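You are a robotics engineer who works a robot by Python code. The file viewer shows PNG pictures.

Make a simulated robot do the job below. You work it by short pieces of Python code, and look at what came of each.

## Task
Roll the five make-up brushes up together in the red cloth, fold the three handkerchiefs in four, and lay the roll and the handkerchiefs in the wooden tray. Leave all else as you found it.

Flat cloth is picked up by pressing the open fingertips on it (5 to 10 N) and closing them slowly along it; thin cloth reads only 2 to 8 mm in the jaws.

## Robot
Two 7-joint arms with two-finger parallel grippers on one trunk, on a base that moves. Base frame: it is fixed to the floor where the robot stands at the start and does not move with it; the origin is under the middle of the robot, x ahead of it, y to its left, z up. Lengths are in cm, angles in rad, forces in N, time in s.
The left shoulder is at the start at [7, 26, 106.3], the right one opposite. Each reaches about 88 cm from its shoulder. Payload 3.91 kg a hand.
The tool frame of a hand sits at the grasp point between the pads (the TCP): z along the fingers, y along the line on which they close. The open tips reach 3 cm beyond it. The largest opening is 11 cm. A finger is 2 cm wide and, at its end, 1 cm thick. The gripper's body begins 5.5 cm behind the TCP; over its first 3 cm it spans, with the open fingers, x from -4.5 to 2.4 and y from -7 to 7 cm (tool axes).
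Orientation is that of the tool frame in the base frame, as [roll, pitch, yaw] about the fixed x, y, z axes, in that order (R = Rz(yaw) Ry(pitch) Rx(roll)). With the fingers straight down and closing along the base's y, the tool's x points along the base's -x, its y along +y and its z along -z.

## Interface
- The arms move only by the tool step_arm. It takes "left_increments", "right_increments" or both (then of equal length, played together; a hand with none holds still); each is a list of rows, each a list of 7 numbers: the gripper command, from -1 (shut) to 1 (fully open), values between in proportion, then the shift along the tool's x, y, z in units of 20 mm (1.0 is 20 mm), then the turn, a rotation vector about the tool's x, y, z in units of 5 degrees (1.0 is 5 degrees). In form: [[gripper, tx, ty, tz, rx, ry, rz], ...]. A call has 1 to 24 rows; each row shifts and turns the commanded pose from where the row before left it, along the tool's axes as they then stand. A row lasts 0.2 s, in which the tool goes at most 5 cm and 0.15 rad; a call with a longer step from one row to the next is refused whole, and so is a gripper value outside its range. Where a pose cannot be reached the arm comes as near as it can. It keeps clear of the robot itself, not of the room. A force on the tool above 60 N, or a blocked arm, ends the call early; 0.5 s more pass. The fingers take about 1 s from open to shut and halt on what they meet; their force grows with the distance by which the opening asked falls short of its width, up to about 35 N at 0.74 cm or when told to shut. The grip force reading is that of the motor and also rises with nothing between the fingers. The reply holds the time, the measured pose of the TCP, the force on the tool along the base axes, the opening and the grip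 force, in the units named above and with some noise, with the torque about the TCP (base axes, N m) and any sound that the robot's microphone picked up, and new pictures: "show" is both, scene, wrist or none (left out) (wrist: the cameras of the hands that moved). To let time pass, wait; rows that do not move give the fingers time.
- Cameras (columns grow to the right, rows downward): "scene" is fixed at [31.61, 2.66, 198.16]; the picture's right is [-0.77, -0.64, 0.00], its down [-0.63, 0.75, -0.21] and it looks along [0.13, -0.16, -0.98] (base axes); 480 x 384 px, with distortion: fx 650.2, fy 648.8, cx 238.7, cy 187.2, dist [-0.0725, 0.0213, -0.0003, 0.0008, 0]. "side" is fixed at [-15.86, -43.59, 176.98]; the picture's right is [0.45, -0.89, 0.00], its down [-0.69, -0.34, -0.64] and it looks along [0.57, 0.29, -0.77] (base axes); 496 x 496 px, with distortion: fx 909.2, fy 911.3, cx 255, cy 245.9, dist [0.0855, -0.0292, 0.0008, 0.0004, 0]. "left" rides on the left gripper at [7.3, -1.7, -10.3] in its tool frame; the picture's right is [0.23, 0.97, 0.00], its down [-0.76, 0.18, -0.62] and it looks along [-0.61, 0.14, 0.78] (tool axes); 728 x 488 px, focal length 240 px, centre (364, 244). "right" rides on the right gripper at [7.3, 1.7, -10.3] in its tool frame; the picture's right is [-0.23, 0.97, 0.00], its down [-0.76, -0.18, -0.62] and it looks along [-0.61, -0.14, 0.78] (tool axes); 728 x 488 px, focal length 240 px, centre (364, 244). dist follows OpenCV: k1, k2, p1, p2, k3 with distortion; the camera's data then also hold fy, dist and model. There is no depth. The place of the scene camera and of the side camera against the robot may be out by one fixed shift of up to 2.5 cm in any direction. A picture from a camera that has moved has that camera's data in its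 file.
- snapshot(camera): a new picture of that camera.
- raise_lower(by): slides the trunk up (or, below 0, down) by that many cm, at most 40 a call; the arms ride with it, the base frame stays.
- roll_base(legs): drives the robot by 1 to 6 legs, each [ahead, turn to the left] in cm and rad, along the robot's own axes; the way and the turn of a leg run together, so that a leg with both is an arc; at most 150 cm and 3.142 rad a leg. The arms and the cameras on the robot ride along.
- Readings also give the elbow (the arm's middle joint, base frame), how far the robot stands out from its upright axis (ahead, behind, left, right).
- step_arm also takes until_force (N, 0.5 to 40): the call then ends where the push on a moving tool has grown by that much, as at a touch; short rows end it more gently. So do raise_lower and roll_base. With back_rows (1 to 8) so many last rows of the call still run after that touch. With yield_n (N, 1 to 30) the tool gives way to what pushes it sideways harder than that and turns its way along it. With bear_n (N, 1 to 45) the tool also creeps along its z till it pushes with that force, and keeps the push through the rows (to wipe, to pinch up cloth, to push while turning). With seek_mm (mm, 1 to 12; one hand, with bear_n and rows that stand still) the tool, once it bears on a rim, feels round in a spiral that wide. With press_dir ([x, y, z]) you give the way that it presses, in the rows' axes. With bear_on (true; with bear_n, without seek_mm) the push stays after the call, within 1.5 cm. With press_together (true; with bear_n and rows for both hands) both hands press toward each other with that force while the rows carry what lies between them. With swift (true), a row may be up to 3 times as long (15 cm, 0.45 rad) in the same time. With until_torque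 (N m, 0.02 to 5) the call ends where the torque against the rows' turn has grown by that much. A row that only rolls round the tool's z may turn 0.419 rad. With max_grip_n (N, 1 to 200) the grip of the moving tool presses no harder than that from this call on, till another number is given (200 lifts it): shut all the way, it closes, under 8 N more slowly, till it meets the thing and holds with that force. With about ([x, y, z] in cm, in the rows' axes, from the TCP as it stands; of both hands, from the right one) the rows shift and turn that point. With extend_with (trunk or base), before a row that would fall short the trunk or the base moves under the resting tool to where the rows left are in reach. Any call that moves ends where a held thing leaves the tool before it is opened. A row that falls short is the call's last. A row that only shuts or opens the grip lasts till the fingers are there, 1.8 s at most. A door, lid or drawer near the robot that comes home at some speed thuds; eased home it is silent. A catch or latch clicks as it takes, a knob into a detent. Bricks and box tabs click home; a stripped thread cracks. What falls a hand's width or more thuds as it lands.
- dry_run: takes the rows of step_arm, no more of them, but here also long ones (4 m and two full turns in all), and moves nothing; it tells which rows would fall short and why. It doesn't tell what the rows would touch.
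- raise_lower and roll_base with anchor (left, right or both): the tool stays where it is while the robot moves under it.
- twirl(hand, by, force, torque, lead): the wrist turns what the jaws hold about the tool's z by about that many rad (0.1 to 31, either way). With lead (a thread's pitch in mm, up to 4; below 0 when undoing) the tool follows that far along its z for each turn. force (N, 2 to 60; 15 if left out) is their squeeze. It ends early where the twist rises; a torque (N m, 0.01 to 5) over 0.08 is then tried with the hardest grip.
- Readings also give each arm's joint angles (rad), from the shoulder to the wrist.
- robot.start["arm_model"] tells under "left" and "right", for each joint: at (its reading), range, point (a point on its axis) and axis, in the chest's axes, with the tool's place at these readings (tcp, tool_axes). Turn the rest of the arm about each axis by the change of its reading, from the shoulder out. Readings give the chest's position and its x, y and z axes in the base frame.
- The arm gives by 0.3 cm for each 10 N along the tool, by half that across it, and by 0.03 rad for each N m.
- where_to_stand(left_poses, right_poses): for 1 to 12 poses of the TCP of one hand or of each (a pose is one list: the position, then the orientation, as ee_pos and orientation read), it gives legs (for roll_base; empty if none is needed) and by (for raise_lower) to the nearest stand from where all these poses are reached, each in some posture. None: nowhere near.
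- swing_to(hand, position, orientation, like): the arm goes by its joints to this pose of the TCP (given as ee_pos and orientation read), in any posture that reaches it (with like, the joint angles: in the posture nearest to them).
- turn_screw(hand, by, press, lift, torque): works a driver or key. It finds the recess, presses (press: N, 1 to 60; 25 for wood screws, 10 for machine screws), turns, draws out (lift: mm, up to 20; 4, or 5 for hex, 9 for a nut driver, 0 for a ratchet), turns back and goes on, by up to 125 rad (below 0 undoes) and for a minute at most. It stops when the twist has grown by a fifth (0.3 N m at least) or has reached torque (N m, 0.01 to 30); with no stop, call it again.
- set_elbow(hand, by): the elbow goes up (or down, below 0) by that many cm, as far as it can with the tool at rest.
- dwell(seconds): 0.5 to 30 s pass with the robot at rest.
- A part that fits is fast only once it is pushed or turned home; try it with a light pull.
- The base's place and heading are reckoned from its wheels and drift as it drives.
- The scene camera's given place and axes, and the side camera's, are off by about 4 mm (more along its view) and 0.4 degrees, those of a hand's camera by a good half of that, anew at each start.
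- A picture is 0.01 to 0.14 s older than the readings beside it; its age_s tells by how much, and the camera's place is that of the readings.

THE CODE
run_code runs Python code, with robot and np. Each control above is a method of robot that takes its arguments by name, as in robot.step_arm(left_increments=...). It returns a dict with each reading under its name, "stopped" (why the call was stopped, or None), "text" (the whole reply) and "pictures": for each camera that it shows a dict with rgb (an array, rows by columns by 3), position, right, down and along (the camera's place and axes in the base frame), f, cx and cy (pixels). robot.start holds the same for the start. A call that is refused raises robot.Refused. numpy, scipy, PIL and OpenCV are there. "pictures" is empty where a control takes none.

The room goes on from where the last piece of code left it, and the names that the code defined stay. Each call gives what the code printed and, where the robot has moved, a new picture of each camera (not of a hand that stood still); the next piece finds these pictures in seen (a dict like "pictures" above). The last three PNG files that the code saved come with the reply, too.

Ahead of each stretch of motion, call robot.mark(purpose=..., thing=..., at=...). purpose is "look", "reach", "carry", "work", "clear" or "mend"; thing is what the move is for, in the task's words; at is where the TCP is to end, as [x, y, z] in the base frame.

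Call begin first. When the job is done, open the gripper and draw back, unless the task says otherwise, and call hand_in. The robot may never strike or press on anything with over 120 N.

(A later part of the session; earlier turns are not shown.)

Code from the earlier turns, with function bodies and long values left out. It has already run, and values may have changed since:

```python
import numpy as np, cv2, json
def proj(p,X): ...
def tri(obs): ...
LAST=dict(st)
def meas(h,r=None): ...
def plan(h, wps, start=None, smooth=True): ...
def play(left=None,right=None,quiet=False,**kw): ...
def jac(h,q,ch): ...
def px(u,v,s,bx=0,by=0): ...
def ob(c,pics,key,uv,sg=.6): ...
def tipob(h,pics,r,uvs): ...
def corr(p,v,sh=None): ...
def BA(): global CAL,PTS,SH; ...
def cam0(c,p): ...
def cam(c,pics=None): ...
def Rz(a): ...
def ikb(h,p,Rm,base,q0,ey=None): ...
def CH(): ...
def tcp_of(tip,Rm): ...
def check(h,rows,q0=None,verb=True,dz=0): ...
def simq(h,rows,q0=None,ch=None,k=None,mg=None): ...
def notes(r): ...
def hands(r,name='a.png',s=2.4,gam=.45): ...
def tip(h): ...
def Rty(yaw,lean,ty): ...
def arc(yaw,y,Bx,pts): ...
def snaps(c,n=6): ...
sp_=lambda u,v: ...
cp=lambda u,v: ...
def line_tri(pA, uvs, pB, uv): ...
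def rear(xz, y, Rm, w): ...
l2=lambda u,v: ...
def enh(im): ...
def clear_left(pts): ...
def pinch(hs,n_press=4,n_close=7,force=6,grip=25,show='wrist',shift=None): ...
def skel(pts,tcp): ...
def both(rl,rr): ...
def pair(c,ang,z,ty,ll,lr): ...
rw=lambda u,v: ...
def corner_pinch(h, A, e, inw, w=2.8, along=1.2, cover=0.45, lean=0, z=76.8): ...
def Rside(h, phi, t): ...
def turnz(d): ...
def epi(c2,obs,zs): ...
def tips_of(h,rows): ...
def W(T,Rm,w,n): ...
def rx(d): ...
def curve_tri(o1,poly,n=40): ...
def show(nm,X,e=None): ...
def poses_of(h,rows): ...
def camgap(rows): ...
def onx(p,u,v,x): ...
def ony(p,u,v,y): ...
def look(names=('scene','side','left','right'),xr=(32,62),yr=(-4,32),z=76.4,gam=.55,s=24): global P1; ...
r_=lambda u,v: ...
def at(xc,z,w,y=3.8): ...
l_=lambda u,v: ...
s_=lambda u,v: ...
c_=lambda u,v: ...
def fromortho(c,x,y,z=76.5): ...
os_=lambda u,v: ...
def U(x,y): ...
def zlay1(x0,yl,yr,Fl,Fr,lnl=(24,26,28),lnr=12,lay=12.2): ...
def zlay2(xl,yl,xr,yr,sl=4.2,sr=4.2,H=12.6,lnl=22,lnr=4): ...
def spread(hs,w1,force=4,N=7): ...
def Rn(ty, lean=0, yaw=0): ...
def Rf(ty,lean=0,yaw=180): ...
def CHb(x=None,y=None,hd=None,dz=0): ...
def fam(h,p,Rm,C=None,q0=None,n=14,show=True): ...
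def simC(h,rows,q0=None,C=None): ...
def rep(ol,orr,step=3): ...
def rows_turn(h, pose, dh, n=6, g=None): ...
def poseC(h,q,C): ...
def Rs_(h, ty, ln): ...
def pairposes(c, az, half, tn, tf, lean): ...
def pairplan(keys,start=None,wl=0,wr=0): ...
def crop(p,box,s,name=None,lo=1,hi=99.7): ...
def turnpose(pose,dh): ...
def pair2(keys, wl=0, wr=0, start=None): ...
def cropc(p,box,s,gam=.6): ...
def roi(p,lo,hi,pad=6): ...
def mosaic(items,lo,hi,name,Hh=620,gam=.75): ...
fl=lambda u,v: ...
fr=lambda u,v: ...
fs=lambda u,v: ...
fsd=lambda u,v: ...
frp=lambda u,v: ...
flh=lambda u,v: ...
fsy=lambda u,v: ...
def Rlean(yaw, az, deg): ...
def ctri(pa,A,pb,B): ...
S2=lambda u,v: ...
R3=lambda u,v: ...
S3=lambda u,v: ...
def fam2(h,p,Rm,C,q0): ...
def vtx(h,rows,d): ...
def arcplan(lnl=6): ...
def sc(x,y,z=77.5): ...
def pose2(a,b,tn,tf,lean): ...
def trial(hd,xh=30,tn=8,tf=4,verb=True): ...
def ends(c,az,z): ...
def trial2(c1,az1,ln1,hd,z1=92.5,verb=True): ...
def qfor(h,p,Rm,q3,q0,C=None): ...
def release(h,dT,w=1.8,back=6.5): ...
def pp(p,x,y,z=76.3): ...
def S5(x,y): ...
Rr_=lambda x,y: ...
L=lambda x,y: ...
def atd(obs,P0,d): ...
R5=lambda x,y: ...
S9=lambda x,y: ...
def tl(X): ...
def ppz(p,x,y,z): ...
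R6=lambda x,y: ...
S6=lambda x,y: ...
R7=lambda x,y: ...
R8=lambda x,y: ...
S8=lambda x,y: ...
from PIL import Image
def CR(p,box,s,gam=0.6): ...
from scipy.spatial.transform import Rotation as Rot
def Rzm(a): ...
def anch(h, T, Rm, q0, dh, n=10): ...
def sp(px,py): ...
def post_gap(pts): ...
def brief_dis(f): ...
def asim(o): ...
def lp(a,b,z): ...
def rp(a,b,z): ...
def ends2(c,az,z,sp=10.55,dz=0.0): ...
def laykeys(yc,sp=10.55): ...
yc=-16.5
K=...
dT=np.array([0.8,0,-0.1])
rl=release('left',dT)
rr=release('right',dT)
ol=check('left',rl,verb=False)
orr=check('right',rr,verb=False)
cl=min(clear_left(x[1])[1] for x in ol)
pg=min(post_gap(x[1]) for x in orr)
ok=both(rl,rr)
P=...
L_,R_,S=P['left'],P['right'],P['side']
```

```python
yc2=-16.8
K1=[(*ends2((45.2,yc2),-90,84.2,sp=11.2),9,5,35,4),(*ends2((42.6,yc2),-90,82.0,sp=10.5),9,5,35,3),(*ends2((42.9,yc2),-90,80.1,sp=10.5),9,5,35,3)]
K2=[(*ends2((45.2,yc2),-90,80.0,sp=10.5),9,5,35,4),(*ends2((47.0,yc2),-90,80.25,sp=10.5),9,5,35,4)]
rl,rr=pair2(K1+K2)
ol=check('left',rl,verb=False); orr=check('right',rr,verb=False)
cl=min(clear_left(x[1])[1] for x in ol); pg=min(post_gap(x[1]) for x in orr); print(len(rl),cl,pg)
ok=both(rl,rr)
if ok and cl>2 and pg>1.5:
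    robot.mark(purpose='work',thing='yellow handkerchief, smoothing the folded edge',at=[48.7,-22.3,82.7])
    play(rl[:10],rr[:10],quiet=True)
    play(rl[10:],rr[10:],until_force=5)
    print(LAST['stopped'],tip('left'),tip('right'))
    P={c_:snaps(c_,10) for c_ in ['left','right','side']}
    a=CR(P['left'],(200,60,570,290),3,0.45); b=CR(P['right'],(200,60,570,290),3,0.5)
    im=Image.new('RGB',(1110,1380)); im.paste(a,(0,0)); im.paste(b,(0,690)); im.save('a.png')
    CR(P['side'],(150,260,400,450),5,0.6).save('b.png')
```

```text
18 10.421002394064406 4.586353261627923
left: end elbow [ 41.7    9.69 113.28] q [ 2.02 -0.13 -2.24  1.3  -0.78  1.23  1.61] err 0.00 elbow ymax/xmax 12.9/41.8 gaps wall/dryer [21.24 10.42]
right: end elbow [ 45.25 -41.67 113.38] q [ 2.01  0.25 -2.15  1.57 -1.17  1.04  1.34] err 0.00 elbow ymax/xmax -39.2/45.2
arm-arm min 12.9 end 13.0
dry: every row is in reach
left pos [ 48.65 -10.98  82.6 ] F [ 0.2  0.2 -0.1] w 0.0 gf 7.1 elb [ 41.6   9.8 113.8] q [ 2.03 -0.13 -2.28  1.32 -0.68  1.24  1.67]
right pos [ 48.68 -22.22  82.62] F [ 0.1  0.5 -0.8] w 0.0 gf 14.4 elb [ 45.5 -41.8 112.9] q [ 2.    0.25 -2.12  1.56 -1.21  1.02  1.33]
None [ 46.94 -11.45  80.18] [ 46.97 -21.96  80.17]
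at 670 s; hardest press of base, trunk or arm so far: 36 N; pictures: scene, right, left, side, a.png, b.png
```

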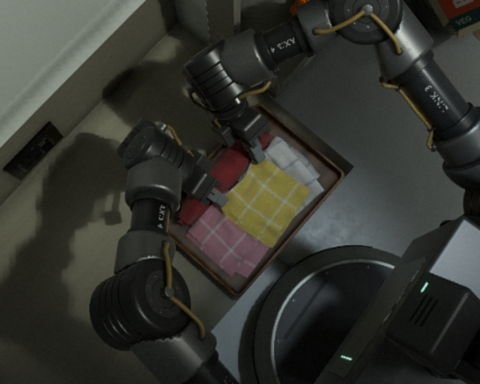

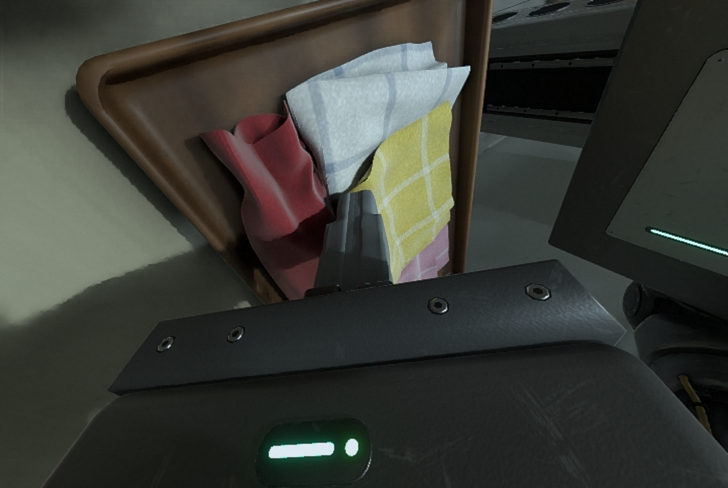

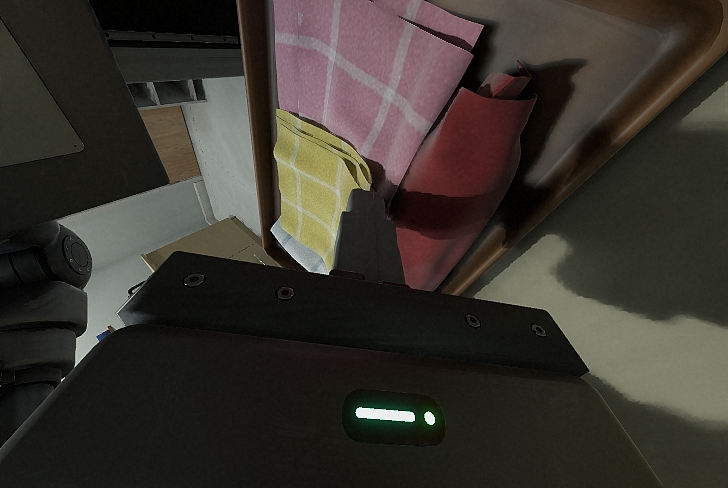

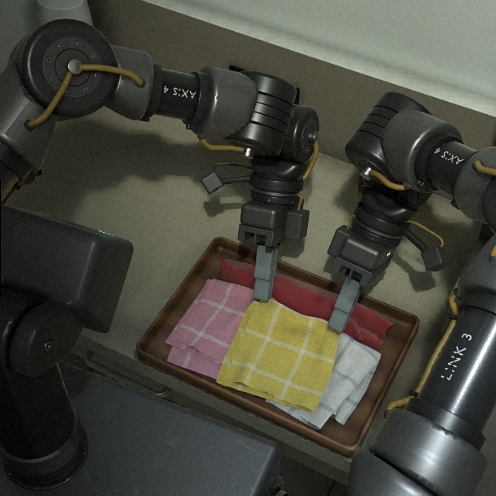

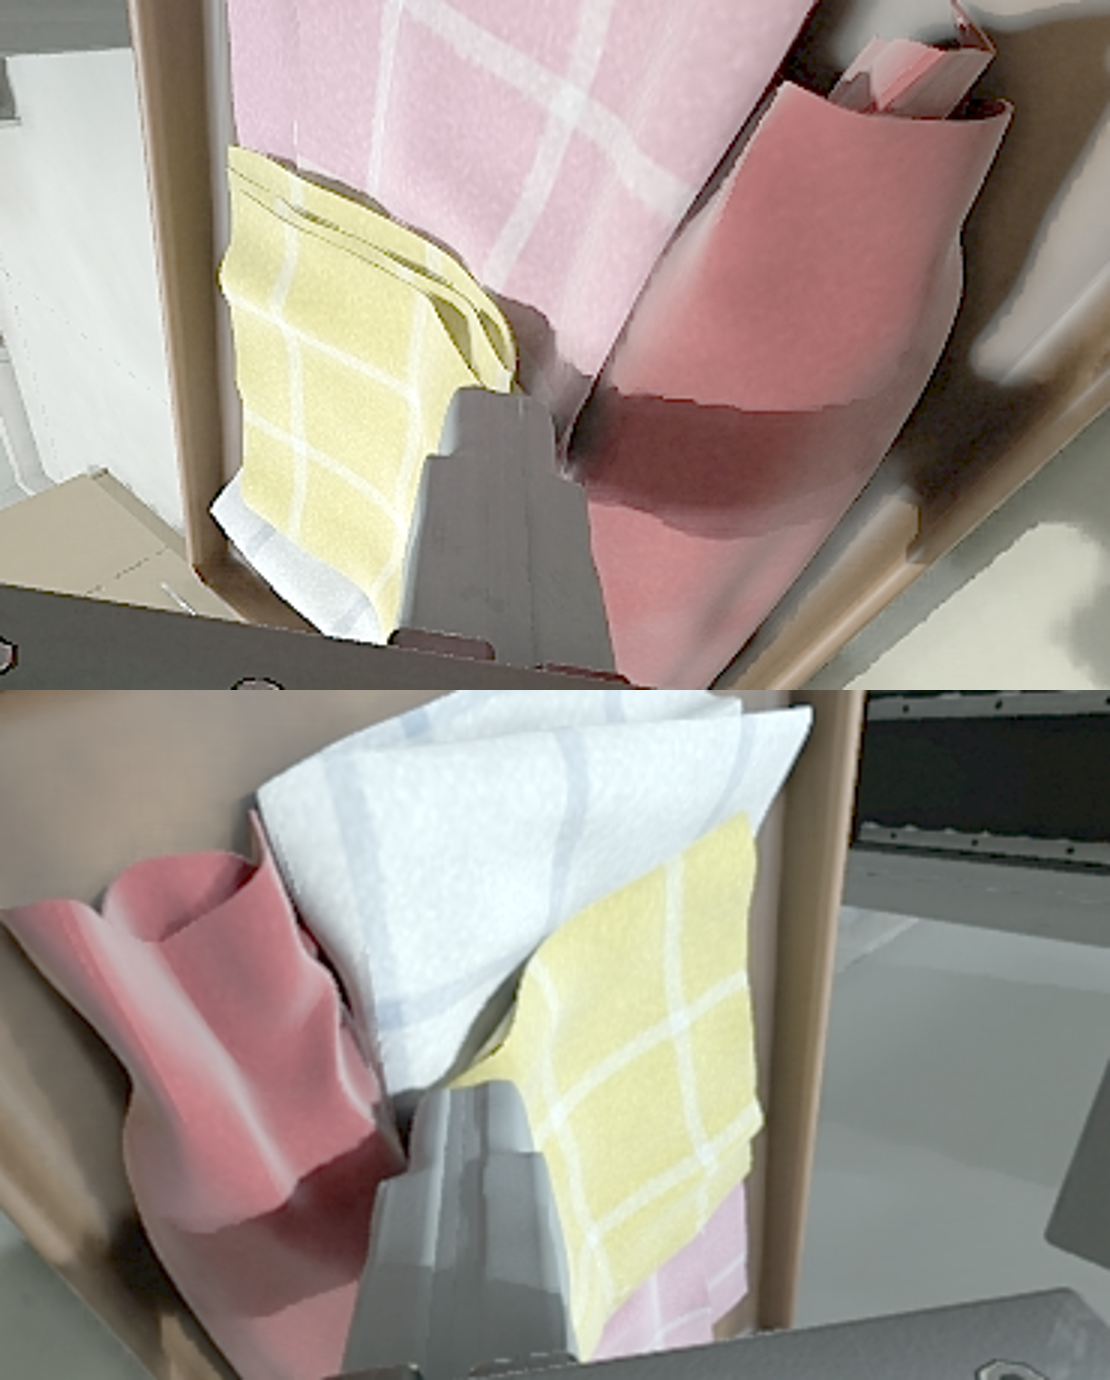

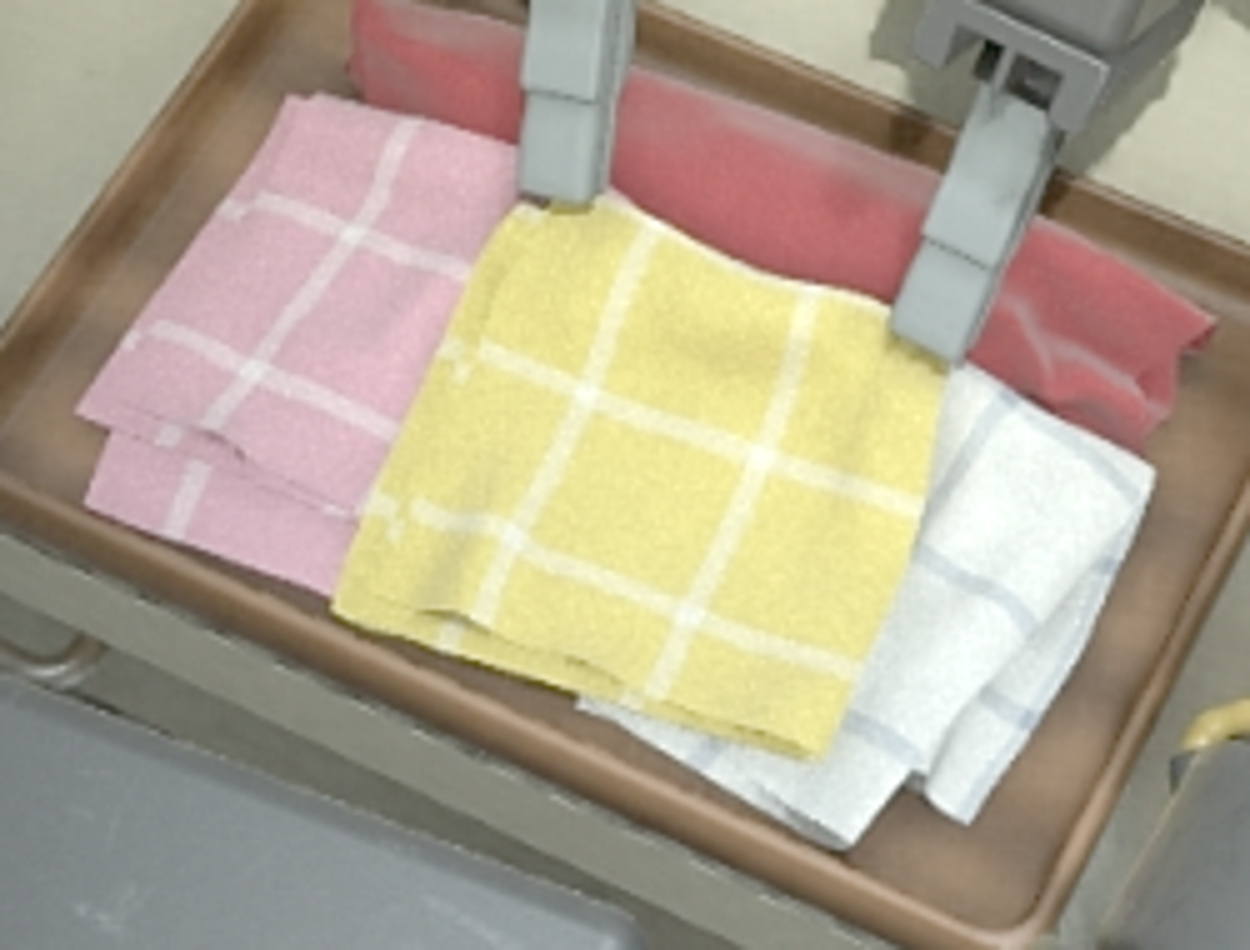

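```python
print(tip('left'), tip('right'))
print(meas('left')); print(meas('right'))
p=robot.snapshot(camera='side')['pictures']['side']
CR(p,(150,260,400,450),4,1.0).save('a.png')
p2=robot.snapshot(camera='scene')['pictures']['scene']
from PIL import Image
Image.fromarray(p2['rgb']).resize((960,768),Image.LANCZOS).save('b.png')
```

```text
[ 46.94 -11.45  80.18] [ 46.97 -21.96  80.17]
(array([ 48.65, -10.98,  82.6 ]), array([[-0.09,  0.82, -0.57],
       [ 0.99,  0.  , -0.16],
       [-0.13, -0.58, -0.81]]))
(array([ 48.68, -22.22,  82.62]), array([[-0.05, -0.82, -0.57],
       [-1.  , -0.  ,  0.09],
       [-0.07,  0.57, -0.82]]))
at 670 s; hardest press of base, trunk or arm so far: 36 N; pictures: a.png, b.png
```

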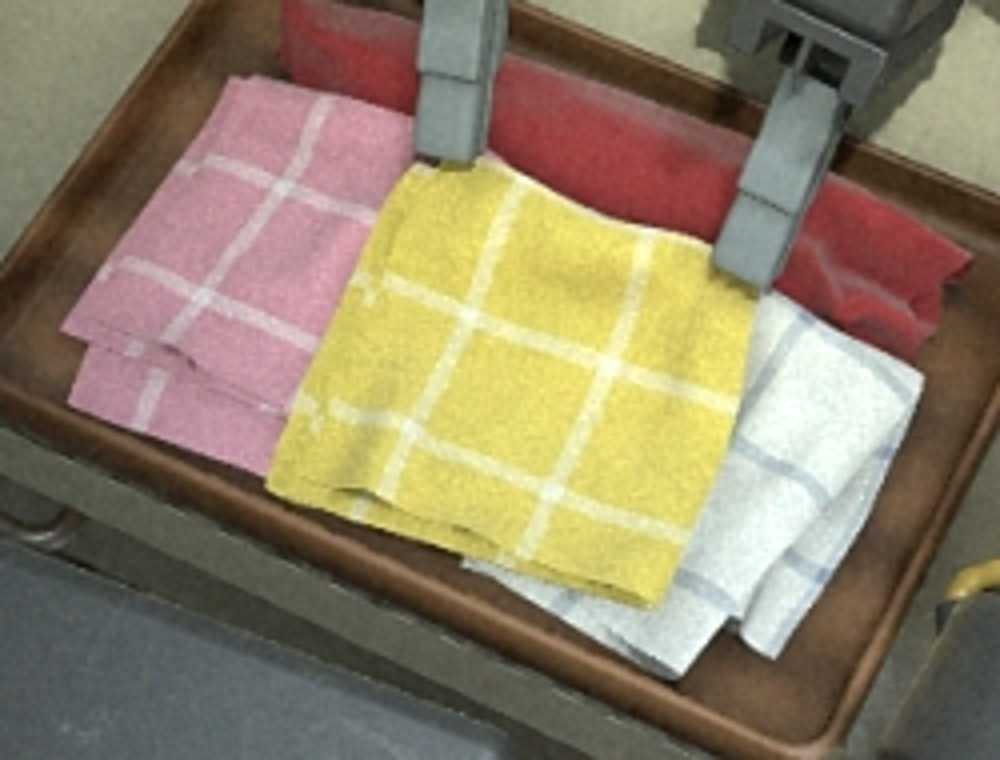

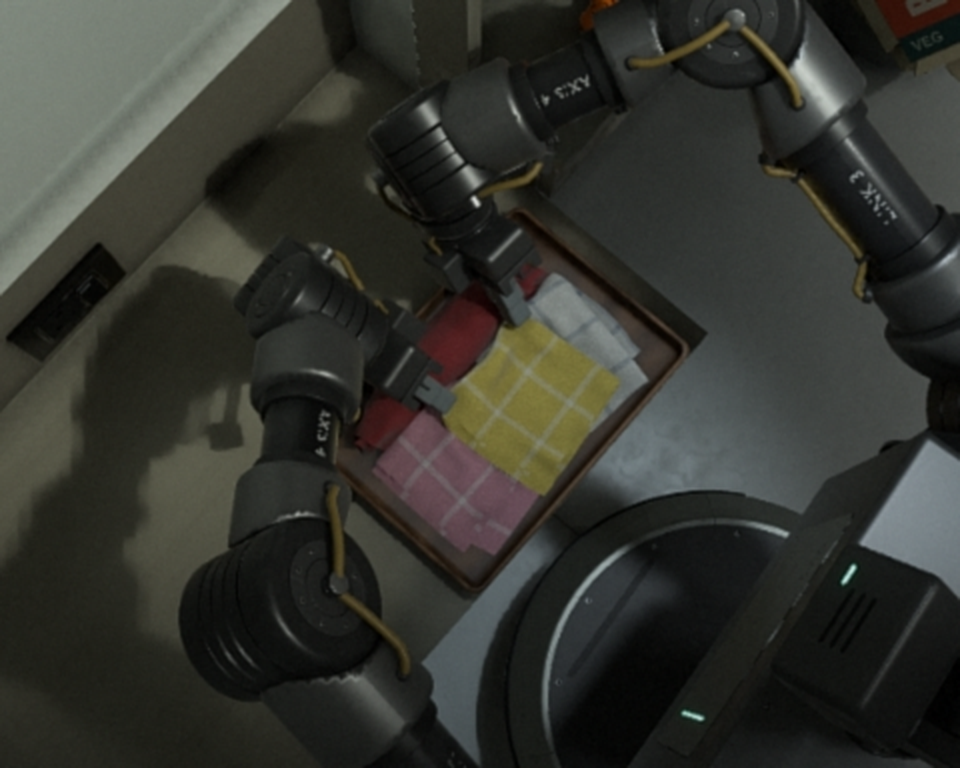

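```python
for h in ('left','right'):
    p=snaps(h,3)
    Image.fromarray(p['rgb']).resize((1092,732),Image.LANCZOS).save(h+'.png')
keys=[(*ends2((47.2,-16.7),-90,83.5,sp=10.8),9,5,35,3),
      (*ends2((47.0,-16.0),-90,91,sp=17),9,5,25,4),
      (*ends2((45.0,-14.0),-90,100,sp=29),9,5,10,6)]
def pair3(keys,ws):
    L=[];R_=[]
    for (a,b,tn,tf,lean,n),w in zip(keys,ws):
        a=np.array(a,float);b=np.array(b,float);az=np.degrees(np.arctan2(b[1]-a[1],b[0]-a[0]));Z=Rot.from_euler('z',az,degrees=True).as_matrix()
        L.append(W(a,Z@Rn(tn,lean,0),w,n));R_.append(W(b,Z@Rf(tf,lean,180),w,n))
    return plan('left',L),plan('right',R_)
rl,rr=pair3(keys,[0,3,8])
print(both(rl,rr))
ol=check('left',rl,verb=False);orr=check('right',rr,verb=False)
print(min(clear_left(x[1])[1] for x in ol),min(clear_left(x[1])[0] for x in ol),min(post_gap(x[1]) for x in orr))
rep(ol,orr,2)
print(np.round(np.array(rl),2)); print(np.round(np.array(rr),2))
```

```text
left: end elbow [ 27.87  22.36 129.74] q [ 2.58  0.23 -2.17  1.73 -0.86  1.11  1.56] err 0.00 elbow ymax/xmax 22.4/41.4 gaps wall/dryer [12.54  8.27]
right: end elbow [ 31.08 -49.61 128.36] q [ 2.59  0.44 -2.12  1.84 -1.22  1.04  1.4 ] err 0.00 elbow ymax/xmax -41.2/45.3
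arm-arm min 12.9 end 31.3
dry: every row is in reach
True
8.265033285984057 12.535290210900786 4.692678190636442
0 [ 2.04 -0.13 -2.27  1.32 -0.7   1.25  1.66] [ 41.  10. 114.] 0.0 | [ 2.01  0.25 -2.12  1.56 -1.21  1.04  1.33] [ 45. -42. 113.] 0.0 12.9
2 [ 2.09 -0.13 -2.26  1.3  -0.73  1.3   1.64] [ 41.  10. 116.] 0.0 | [ 2.07  0.24 -2.15  1.55 -1.23  1.11  1.3 ] [ 44. -41. 115.] 0.0 13.2
4 [ 2.18 -0.07 -2.21  1.39 -0.77  1.25  1.64] [ 39.  12. 119.] 0.0 | [ 2.17  0.28 -2.12  1.62 -1.23  1.08  1.34] [ 42. -43. 119.] 0.0 15.5
6 [ 2.29  0.01 -2.19  1.48 -0.8   1.22  1.62] [ 37.  14. 123.] 0.0 | [ 2.28  0.32 -2.12  1.68 -1.24  1.08  1.35] [ 40. -45. 122.] 0.0 19.3
8 [ 2.4   0.09 -2.18  1.57 -0.82  1.19  1.6 ] [ 34.  17. 126.] 0.0 | [ 2.4   0.37 -2.12  1.74 -1.24  1.08  1.36] [ 37. -47. 125.] 0.0 24.0
10 [ 2.52  0.18 -2.19  1.66 -0.85  1.17  1.57] [ 30.  20. 129.] 0.0 | [ 2.52  0.41 -2.13  1.79 -1.25  1.08  1.36] [ 33. -48. 127.] 0.0 29.0
12 [ 2.58  0.23 -2.17  1.73 -0.86  1.11  1.56] [ 28.  22. 130.] 0.0 | [ 2.59  0.44 -2.12  1.84 -1.22  1.04  1.4 ] [ 31. -50. 128.] 0.0 31.3
12 [ 2.58  0.23 -2.17  1.73 -0.86  1.11  1.56] [ 28.  22. 130.] 0.0 | [ 2.59  0.44 -2.12  1.84 -1.22  1.04  1.4 ] [ 31. -50. 128.] 0.0 31.3
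[[-1.   -0.03 -0.13 -0.24 -0.02  0.01  0.  ]
 [-1.   -0.06 -0.32 -0.56 -0.02  0.01  0.  ]
 [-1.   -0.06 -0.4  -0.62 -0.02  0.01  0.  ]
 [-0.86  0.11 -0.5  -0.69 -0.49  0.    0.08]
 [-0.73  0.34 -0.61 -0.88 -0.49 -0.    0.08]
 [-0.59  0.46 -0.62 -0.95 -0.49  0.    0.08]
 [-0.45  0.46 -0.55 -0.88 -0.49  0.    0.08]
 [-0.3   0.55 -0.56 -0.87 -0.49 -0.    0.08]
 [-0.15  0.71 -0.65 -0.96 -0.49  0.    0.08]
 [ 0.    0.75 -0.63 -0.95 -0.49 -0.    0.08]
 [ 0.15  0.67 -0.54 -0.84 -0.49  0.    0.08]
 [ 0.3   0.49 -0.36 -0.6  -0.49  0.    0.08]
 [ 0.45  0.19 -0.13 -0.23 -0.49 -0.    0.08]]
[[-1.   -0.01  0.13 -0.24 -0.01  0.    0.  ]
 [-1.   -0.02  0.32 -0.56 -0.01  0.    0.  ]
 [-1.   -0.02  0.4  -0.63 -0.01  0.    0.  ]
 [-0.86  0.09  0.5  -0.68  0.5  -0.   -0.04]
 [-0.73  0.24  0.61 -0.84  0.5   0.   -0.04]
 [-0.59  0.3   0.62 -0.9   0.5  -0.   -0.04]
 [-0.45  0.29  0.55 -0.83  0.5  -0.   -0.04]
 [-0.3   0.3   0.56 -0.81  0.5   0.   -0.04]
 [-0.15  0.36  0.65 -0.87  0.5   0.   -0.04]
 [ 0.    0.36  0.63 -0.86  0.5  -0.   -0.04]
 [ 0.15  0.32  0.54 -0.75  0.5  -0.   -0.04]
 [ 0.3   0.23  0.36 -0.54  0.5   0.   -0.04]
 [ 0.45  0.09  0.13 -0.21  0.5  -0.   -0.04]]
at 670 s; hardest press of base, trunk or arm so far: 36 N; pictures: scene, side, left.png, right.png
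```

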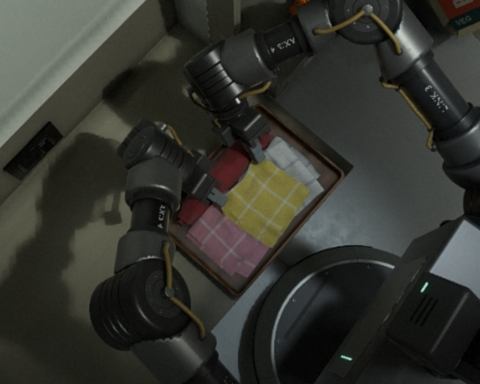

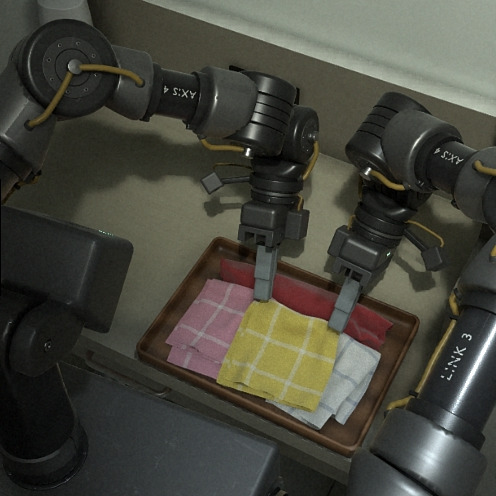

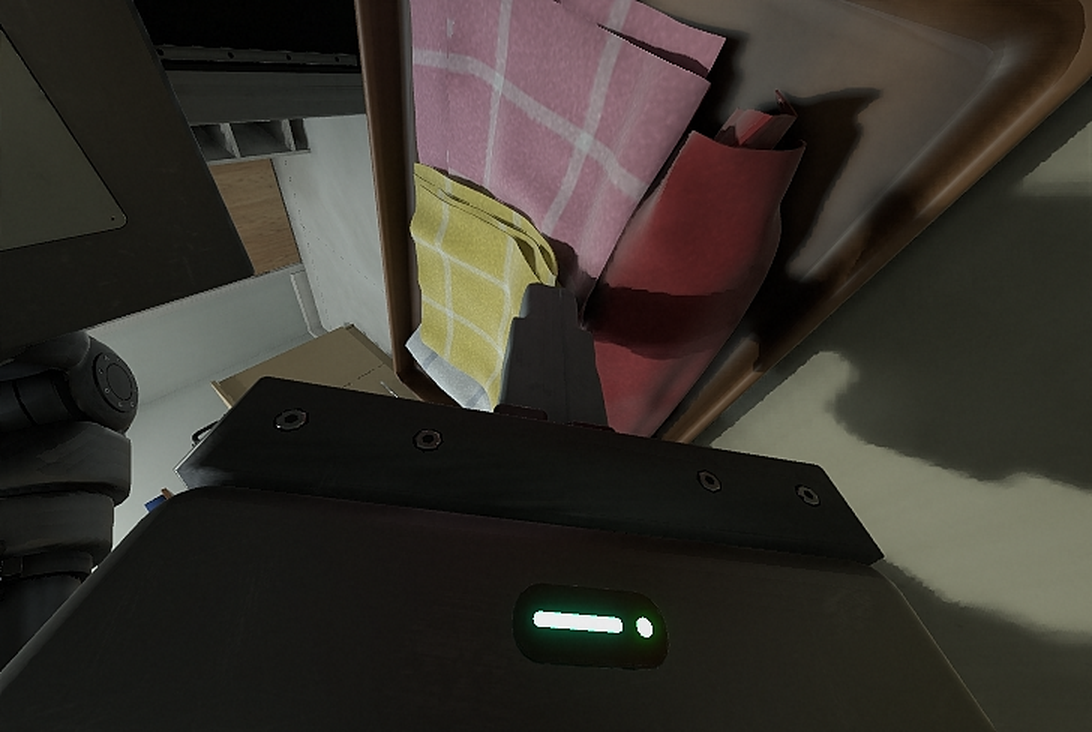

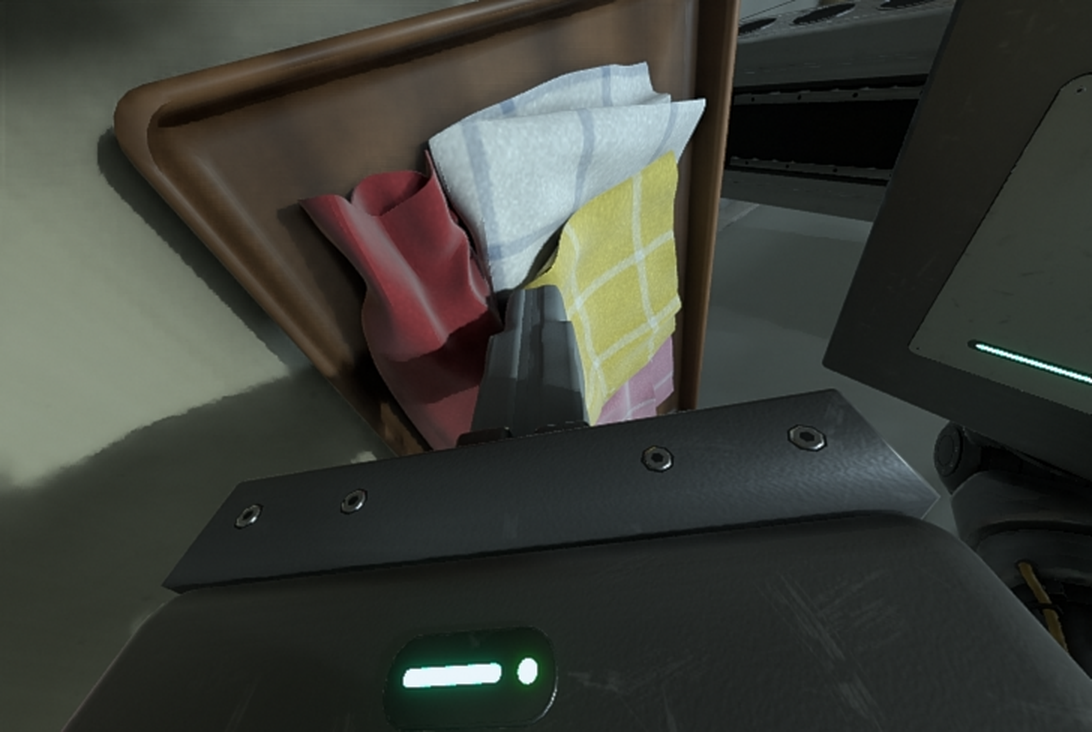

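```python
endL=tcp_of(keys[-1][0],meas('left')[1])
robot.mark(purpose='clear',thing='handkerchief (yellow) in the wooden tray',at=[45.5,1.0,102.9])
r=play(rl[:4],rr[:4])
p=snaps('side',3)
CR(p,(150,260,400,450),4,1.0).save('a.png')
```

```text
left pos [ 48.84 -10.49  87.63] F [ 0.   0.2 -0.1] w 0.79 gf 0.1 elb [ 39.9  10.5 117.3] q [ 2.14 -0.11 -2.25  1.34 -0.71  1.28  1.67]
right pos [ 48.88 -22.71  87.68] F [ 0.   0.2 -1.2] w 0.79 gf 0.1 elb [ 43.5 -42.1 116.9] q [ 2.12  0.26 -2.13  1.58 -1.23  1.09  1.32]
at 672 s; hardest press of base, trunk or arm so far: 36 N; pictures: scene, right, left, side, a.png
```

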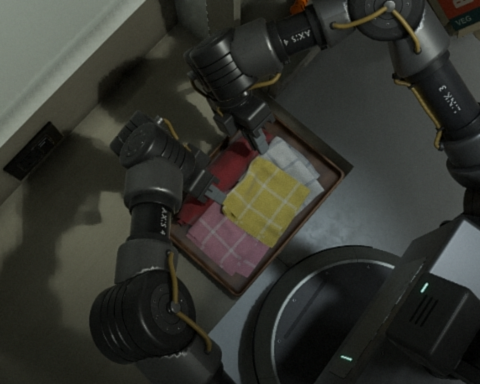

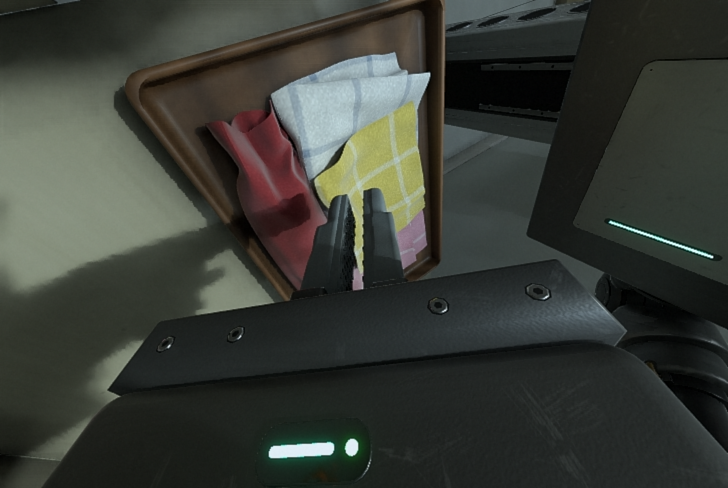

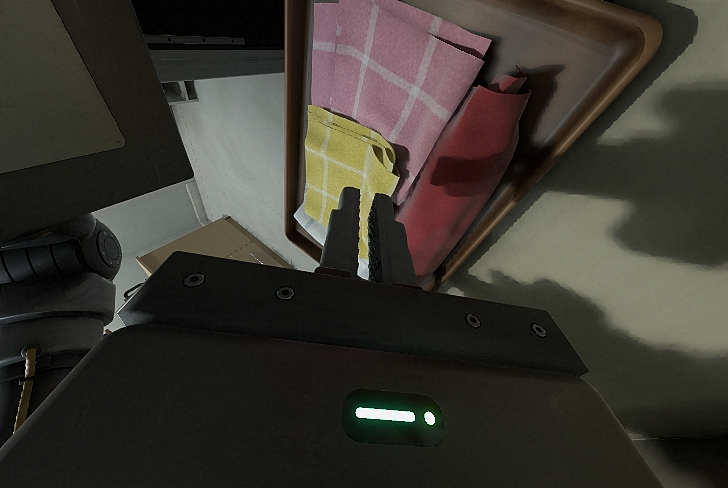

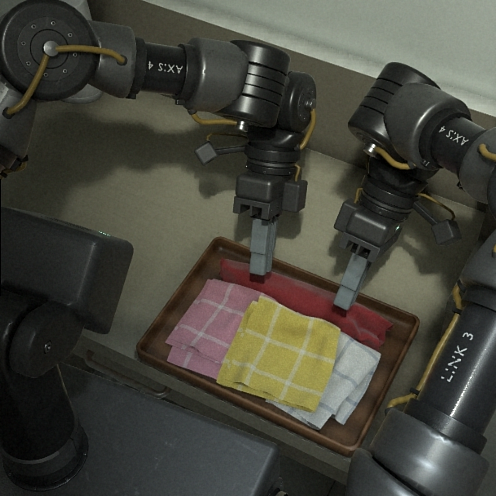

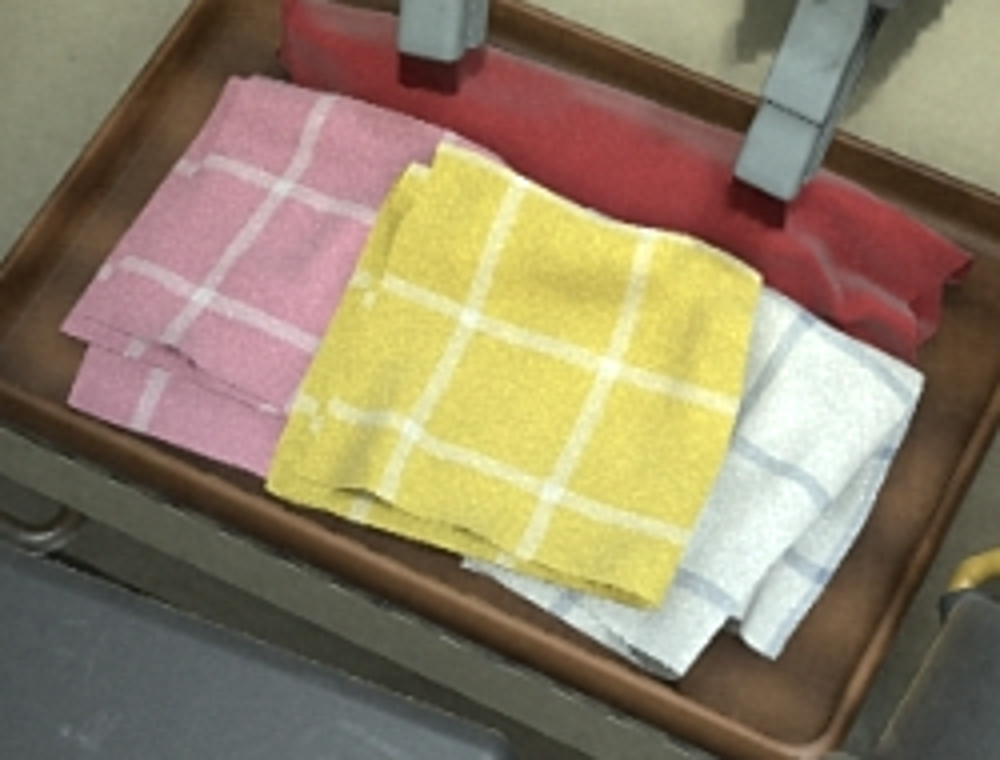

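```python
keys=[(*ends2((47.0,-16.0),-90,91,sp=17),9,5,25,3),
      (*ends2((45.0,-14.0),-90,100,sp=29),9,5,10,6)]
rl,rr=pair3(keys,[4,11])
ok=both(rl,rr)
ol=check('left',rl,verb=False);orr=check('right',rr,verb=False)
g1=min(clear_left(x[1])[1] for x in ol);g2=min(post_gap(x[1]) for x in orr)
print(ok,g1,g2,np.round(rl[-1],2))
if ok and g1>2 and g2>1.5:
    r=play(rl,rr)
    p=snaps('side',4)
    CR(p,(150,260,400,450),4,1.0).save('a.png')
    p2=snaps('scene',4)
    Image.fromarray((255*(p2['rgb']/255.)**0.7).astype(np.uint8)).resize((1200,960),Image.LANCZOS).save('b.png')
```

```text
left: end elbow [ 27.69  22.26 129.77] q [ 2.59  0.23 -2.19  1.72 -0.85  1.11  1.57] err 0.00 elbow ymax/xmax 22.3/39.2 gaps wall/dryer [12.64  8.45]
right: end elbow [ 30.99 -49.59 128.31] q [ 2.6   0.44 -2.13  1.84 -1.22  1.04  1.39] err 0.00 elbow ymax/xmax -43.0/42.7
arm-arm min 14.9 end 31.4
dry: every row is in reach
True 8.453297206910992 4.684991518138747 [ 1.    0.18 -0.13 -0.23 -0.49 -0.    0.08]
left pos [ 45.48   0.92 102.9 ] F [0.3 0.2 0.2] w 10.99 gf 0.0 elb [ 27.5  22.1 130. ] q [ 2.6   0.23 -2.2   1.73 -0.82  1.11  1.58]
right pos [ 45.56 -28.78 102.92] F [-0.1  0.4 -0.8] w 10.99 gf 0.0 elb [ 31.1 -49.5 128.3] q [ 2.59  0.44 -2.13  1.84 -1.23  1.05  1.39]
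at 674 s; hardest press of base, trunk or arm so far: 36 N; pictures: scene, right, left, side, a.png, b.png
```

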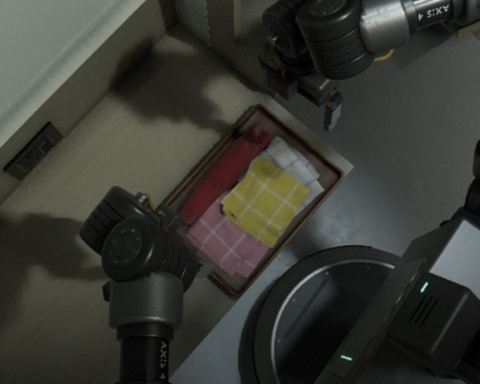

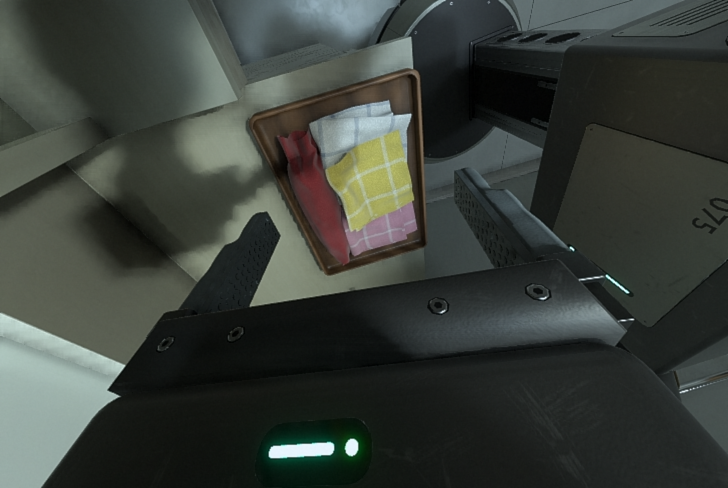

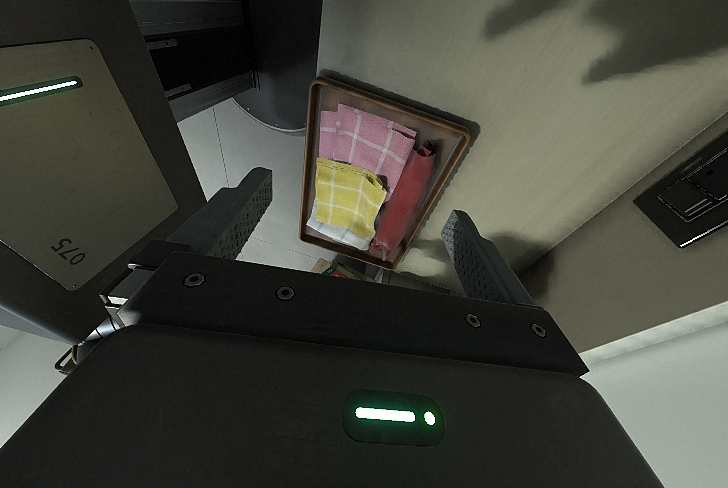

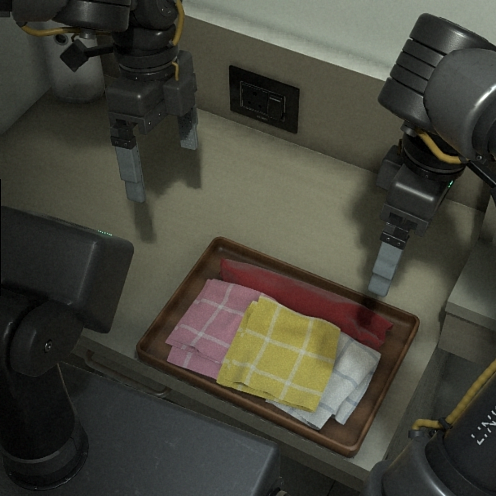

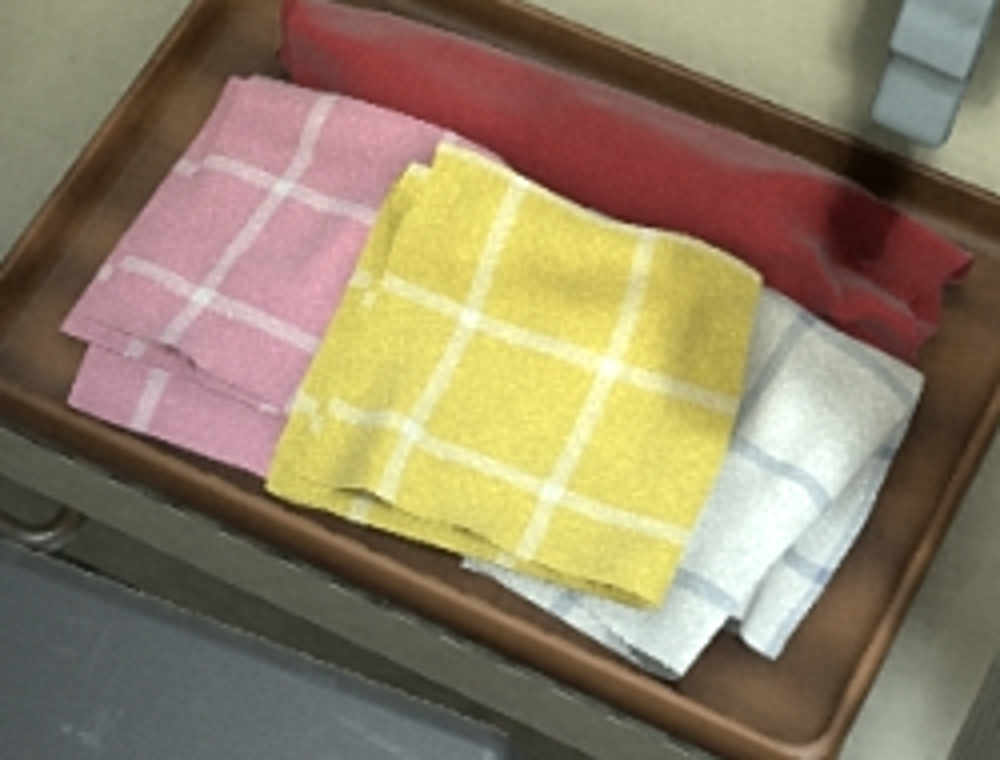

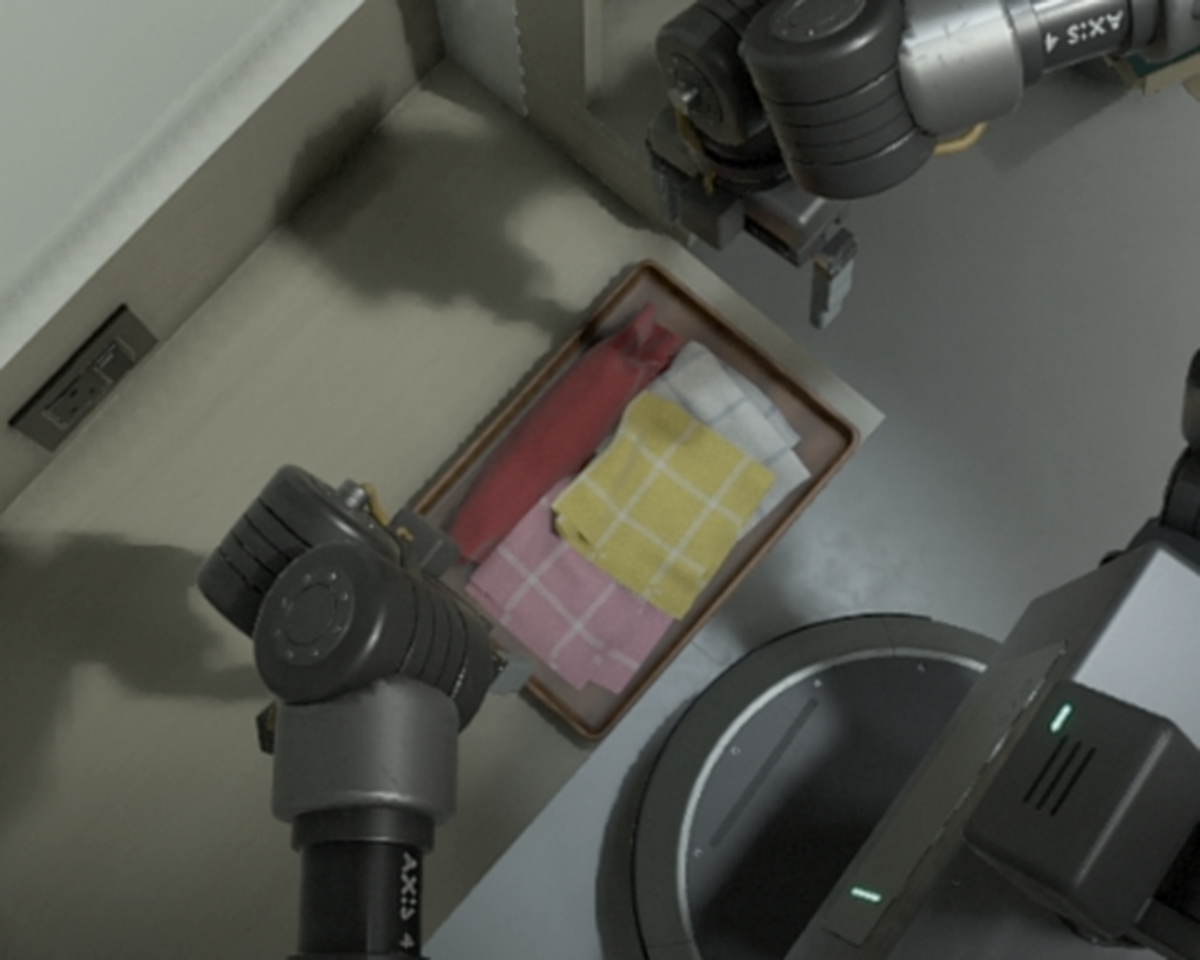

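```python
S=robot.start['pictures']
def g(a): return (255*(a/255.)**0.7).astype(np.uint8)
a=np.hstack([g(S['side']['rgb']),g(snaps('side',4)['rgb'])])
Image.fromarray(a).resize((a.shape[1]*3//2,a.shape[0]*3//2),Image.LANCZOS).save('a.png')
b=np.hstack([g(S['scene']['rgb']),g(snaps('scene',4)['rgb'])])
Image.fromarray(b).resize((b.shape[1]*3//2,b.shape[0]*3//2),Image.LANCZOS).save('b.png')
pl=snaps('left',4);pr=snaps('right',4)
A=CR(pl,(280,60,500,290),4,0.8);B=CR(pr,(230,55,450,285),4,0.8)
c=Image.new('RGB',(A.width+B.width,A.height));c.paste(A,(0,0));c.paste(B,(A.width,0));c.save('c.png')
```

```text
at 674 s; hardest press of base, trunk or arm so far: 36 N; pictures: a.png, b.png, c.png
```

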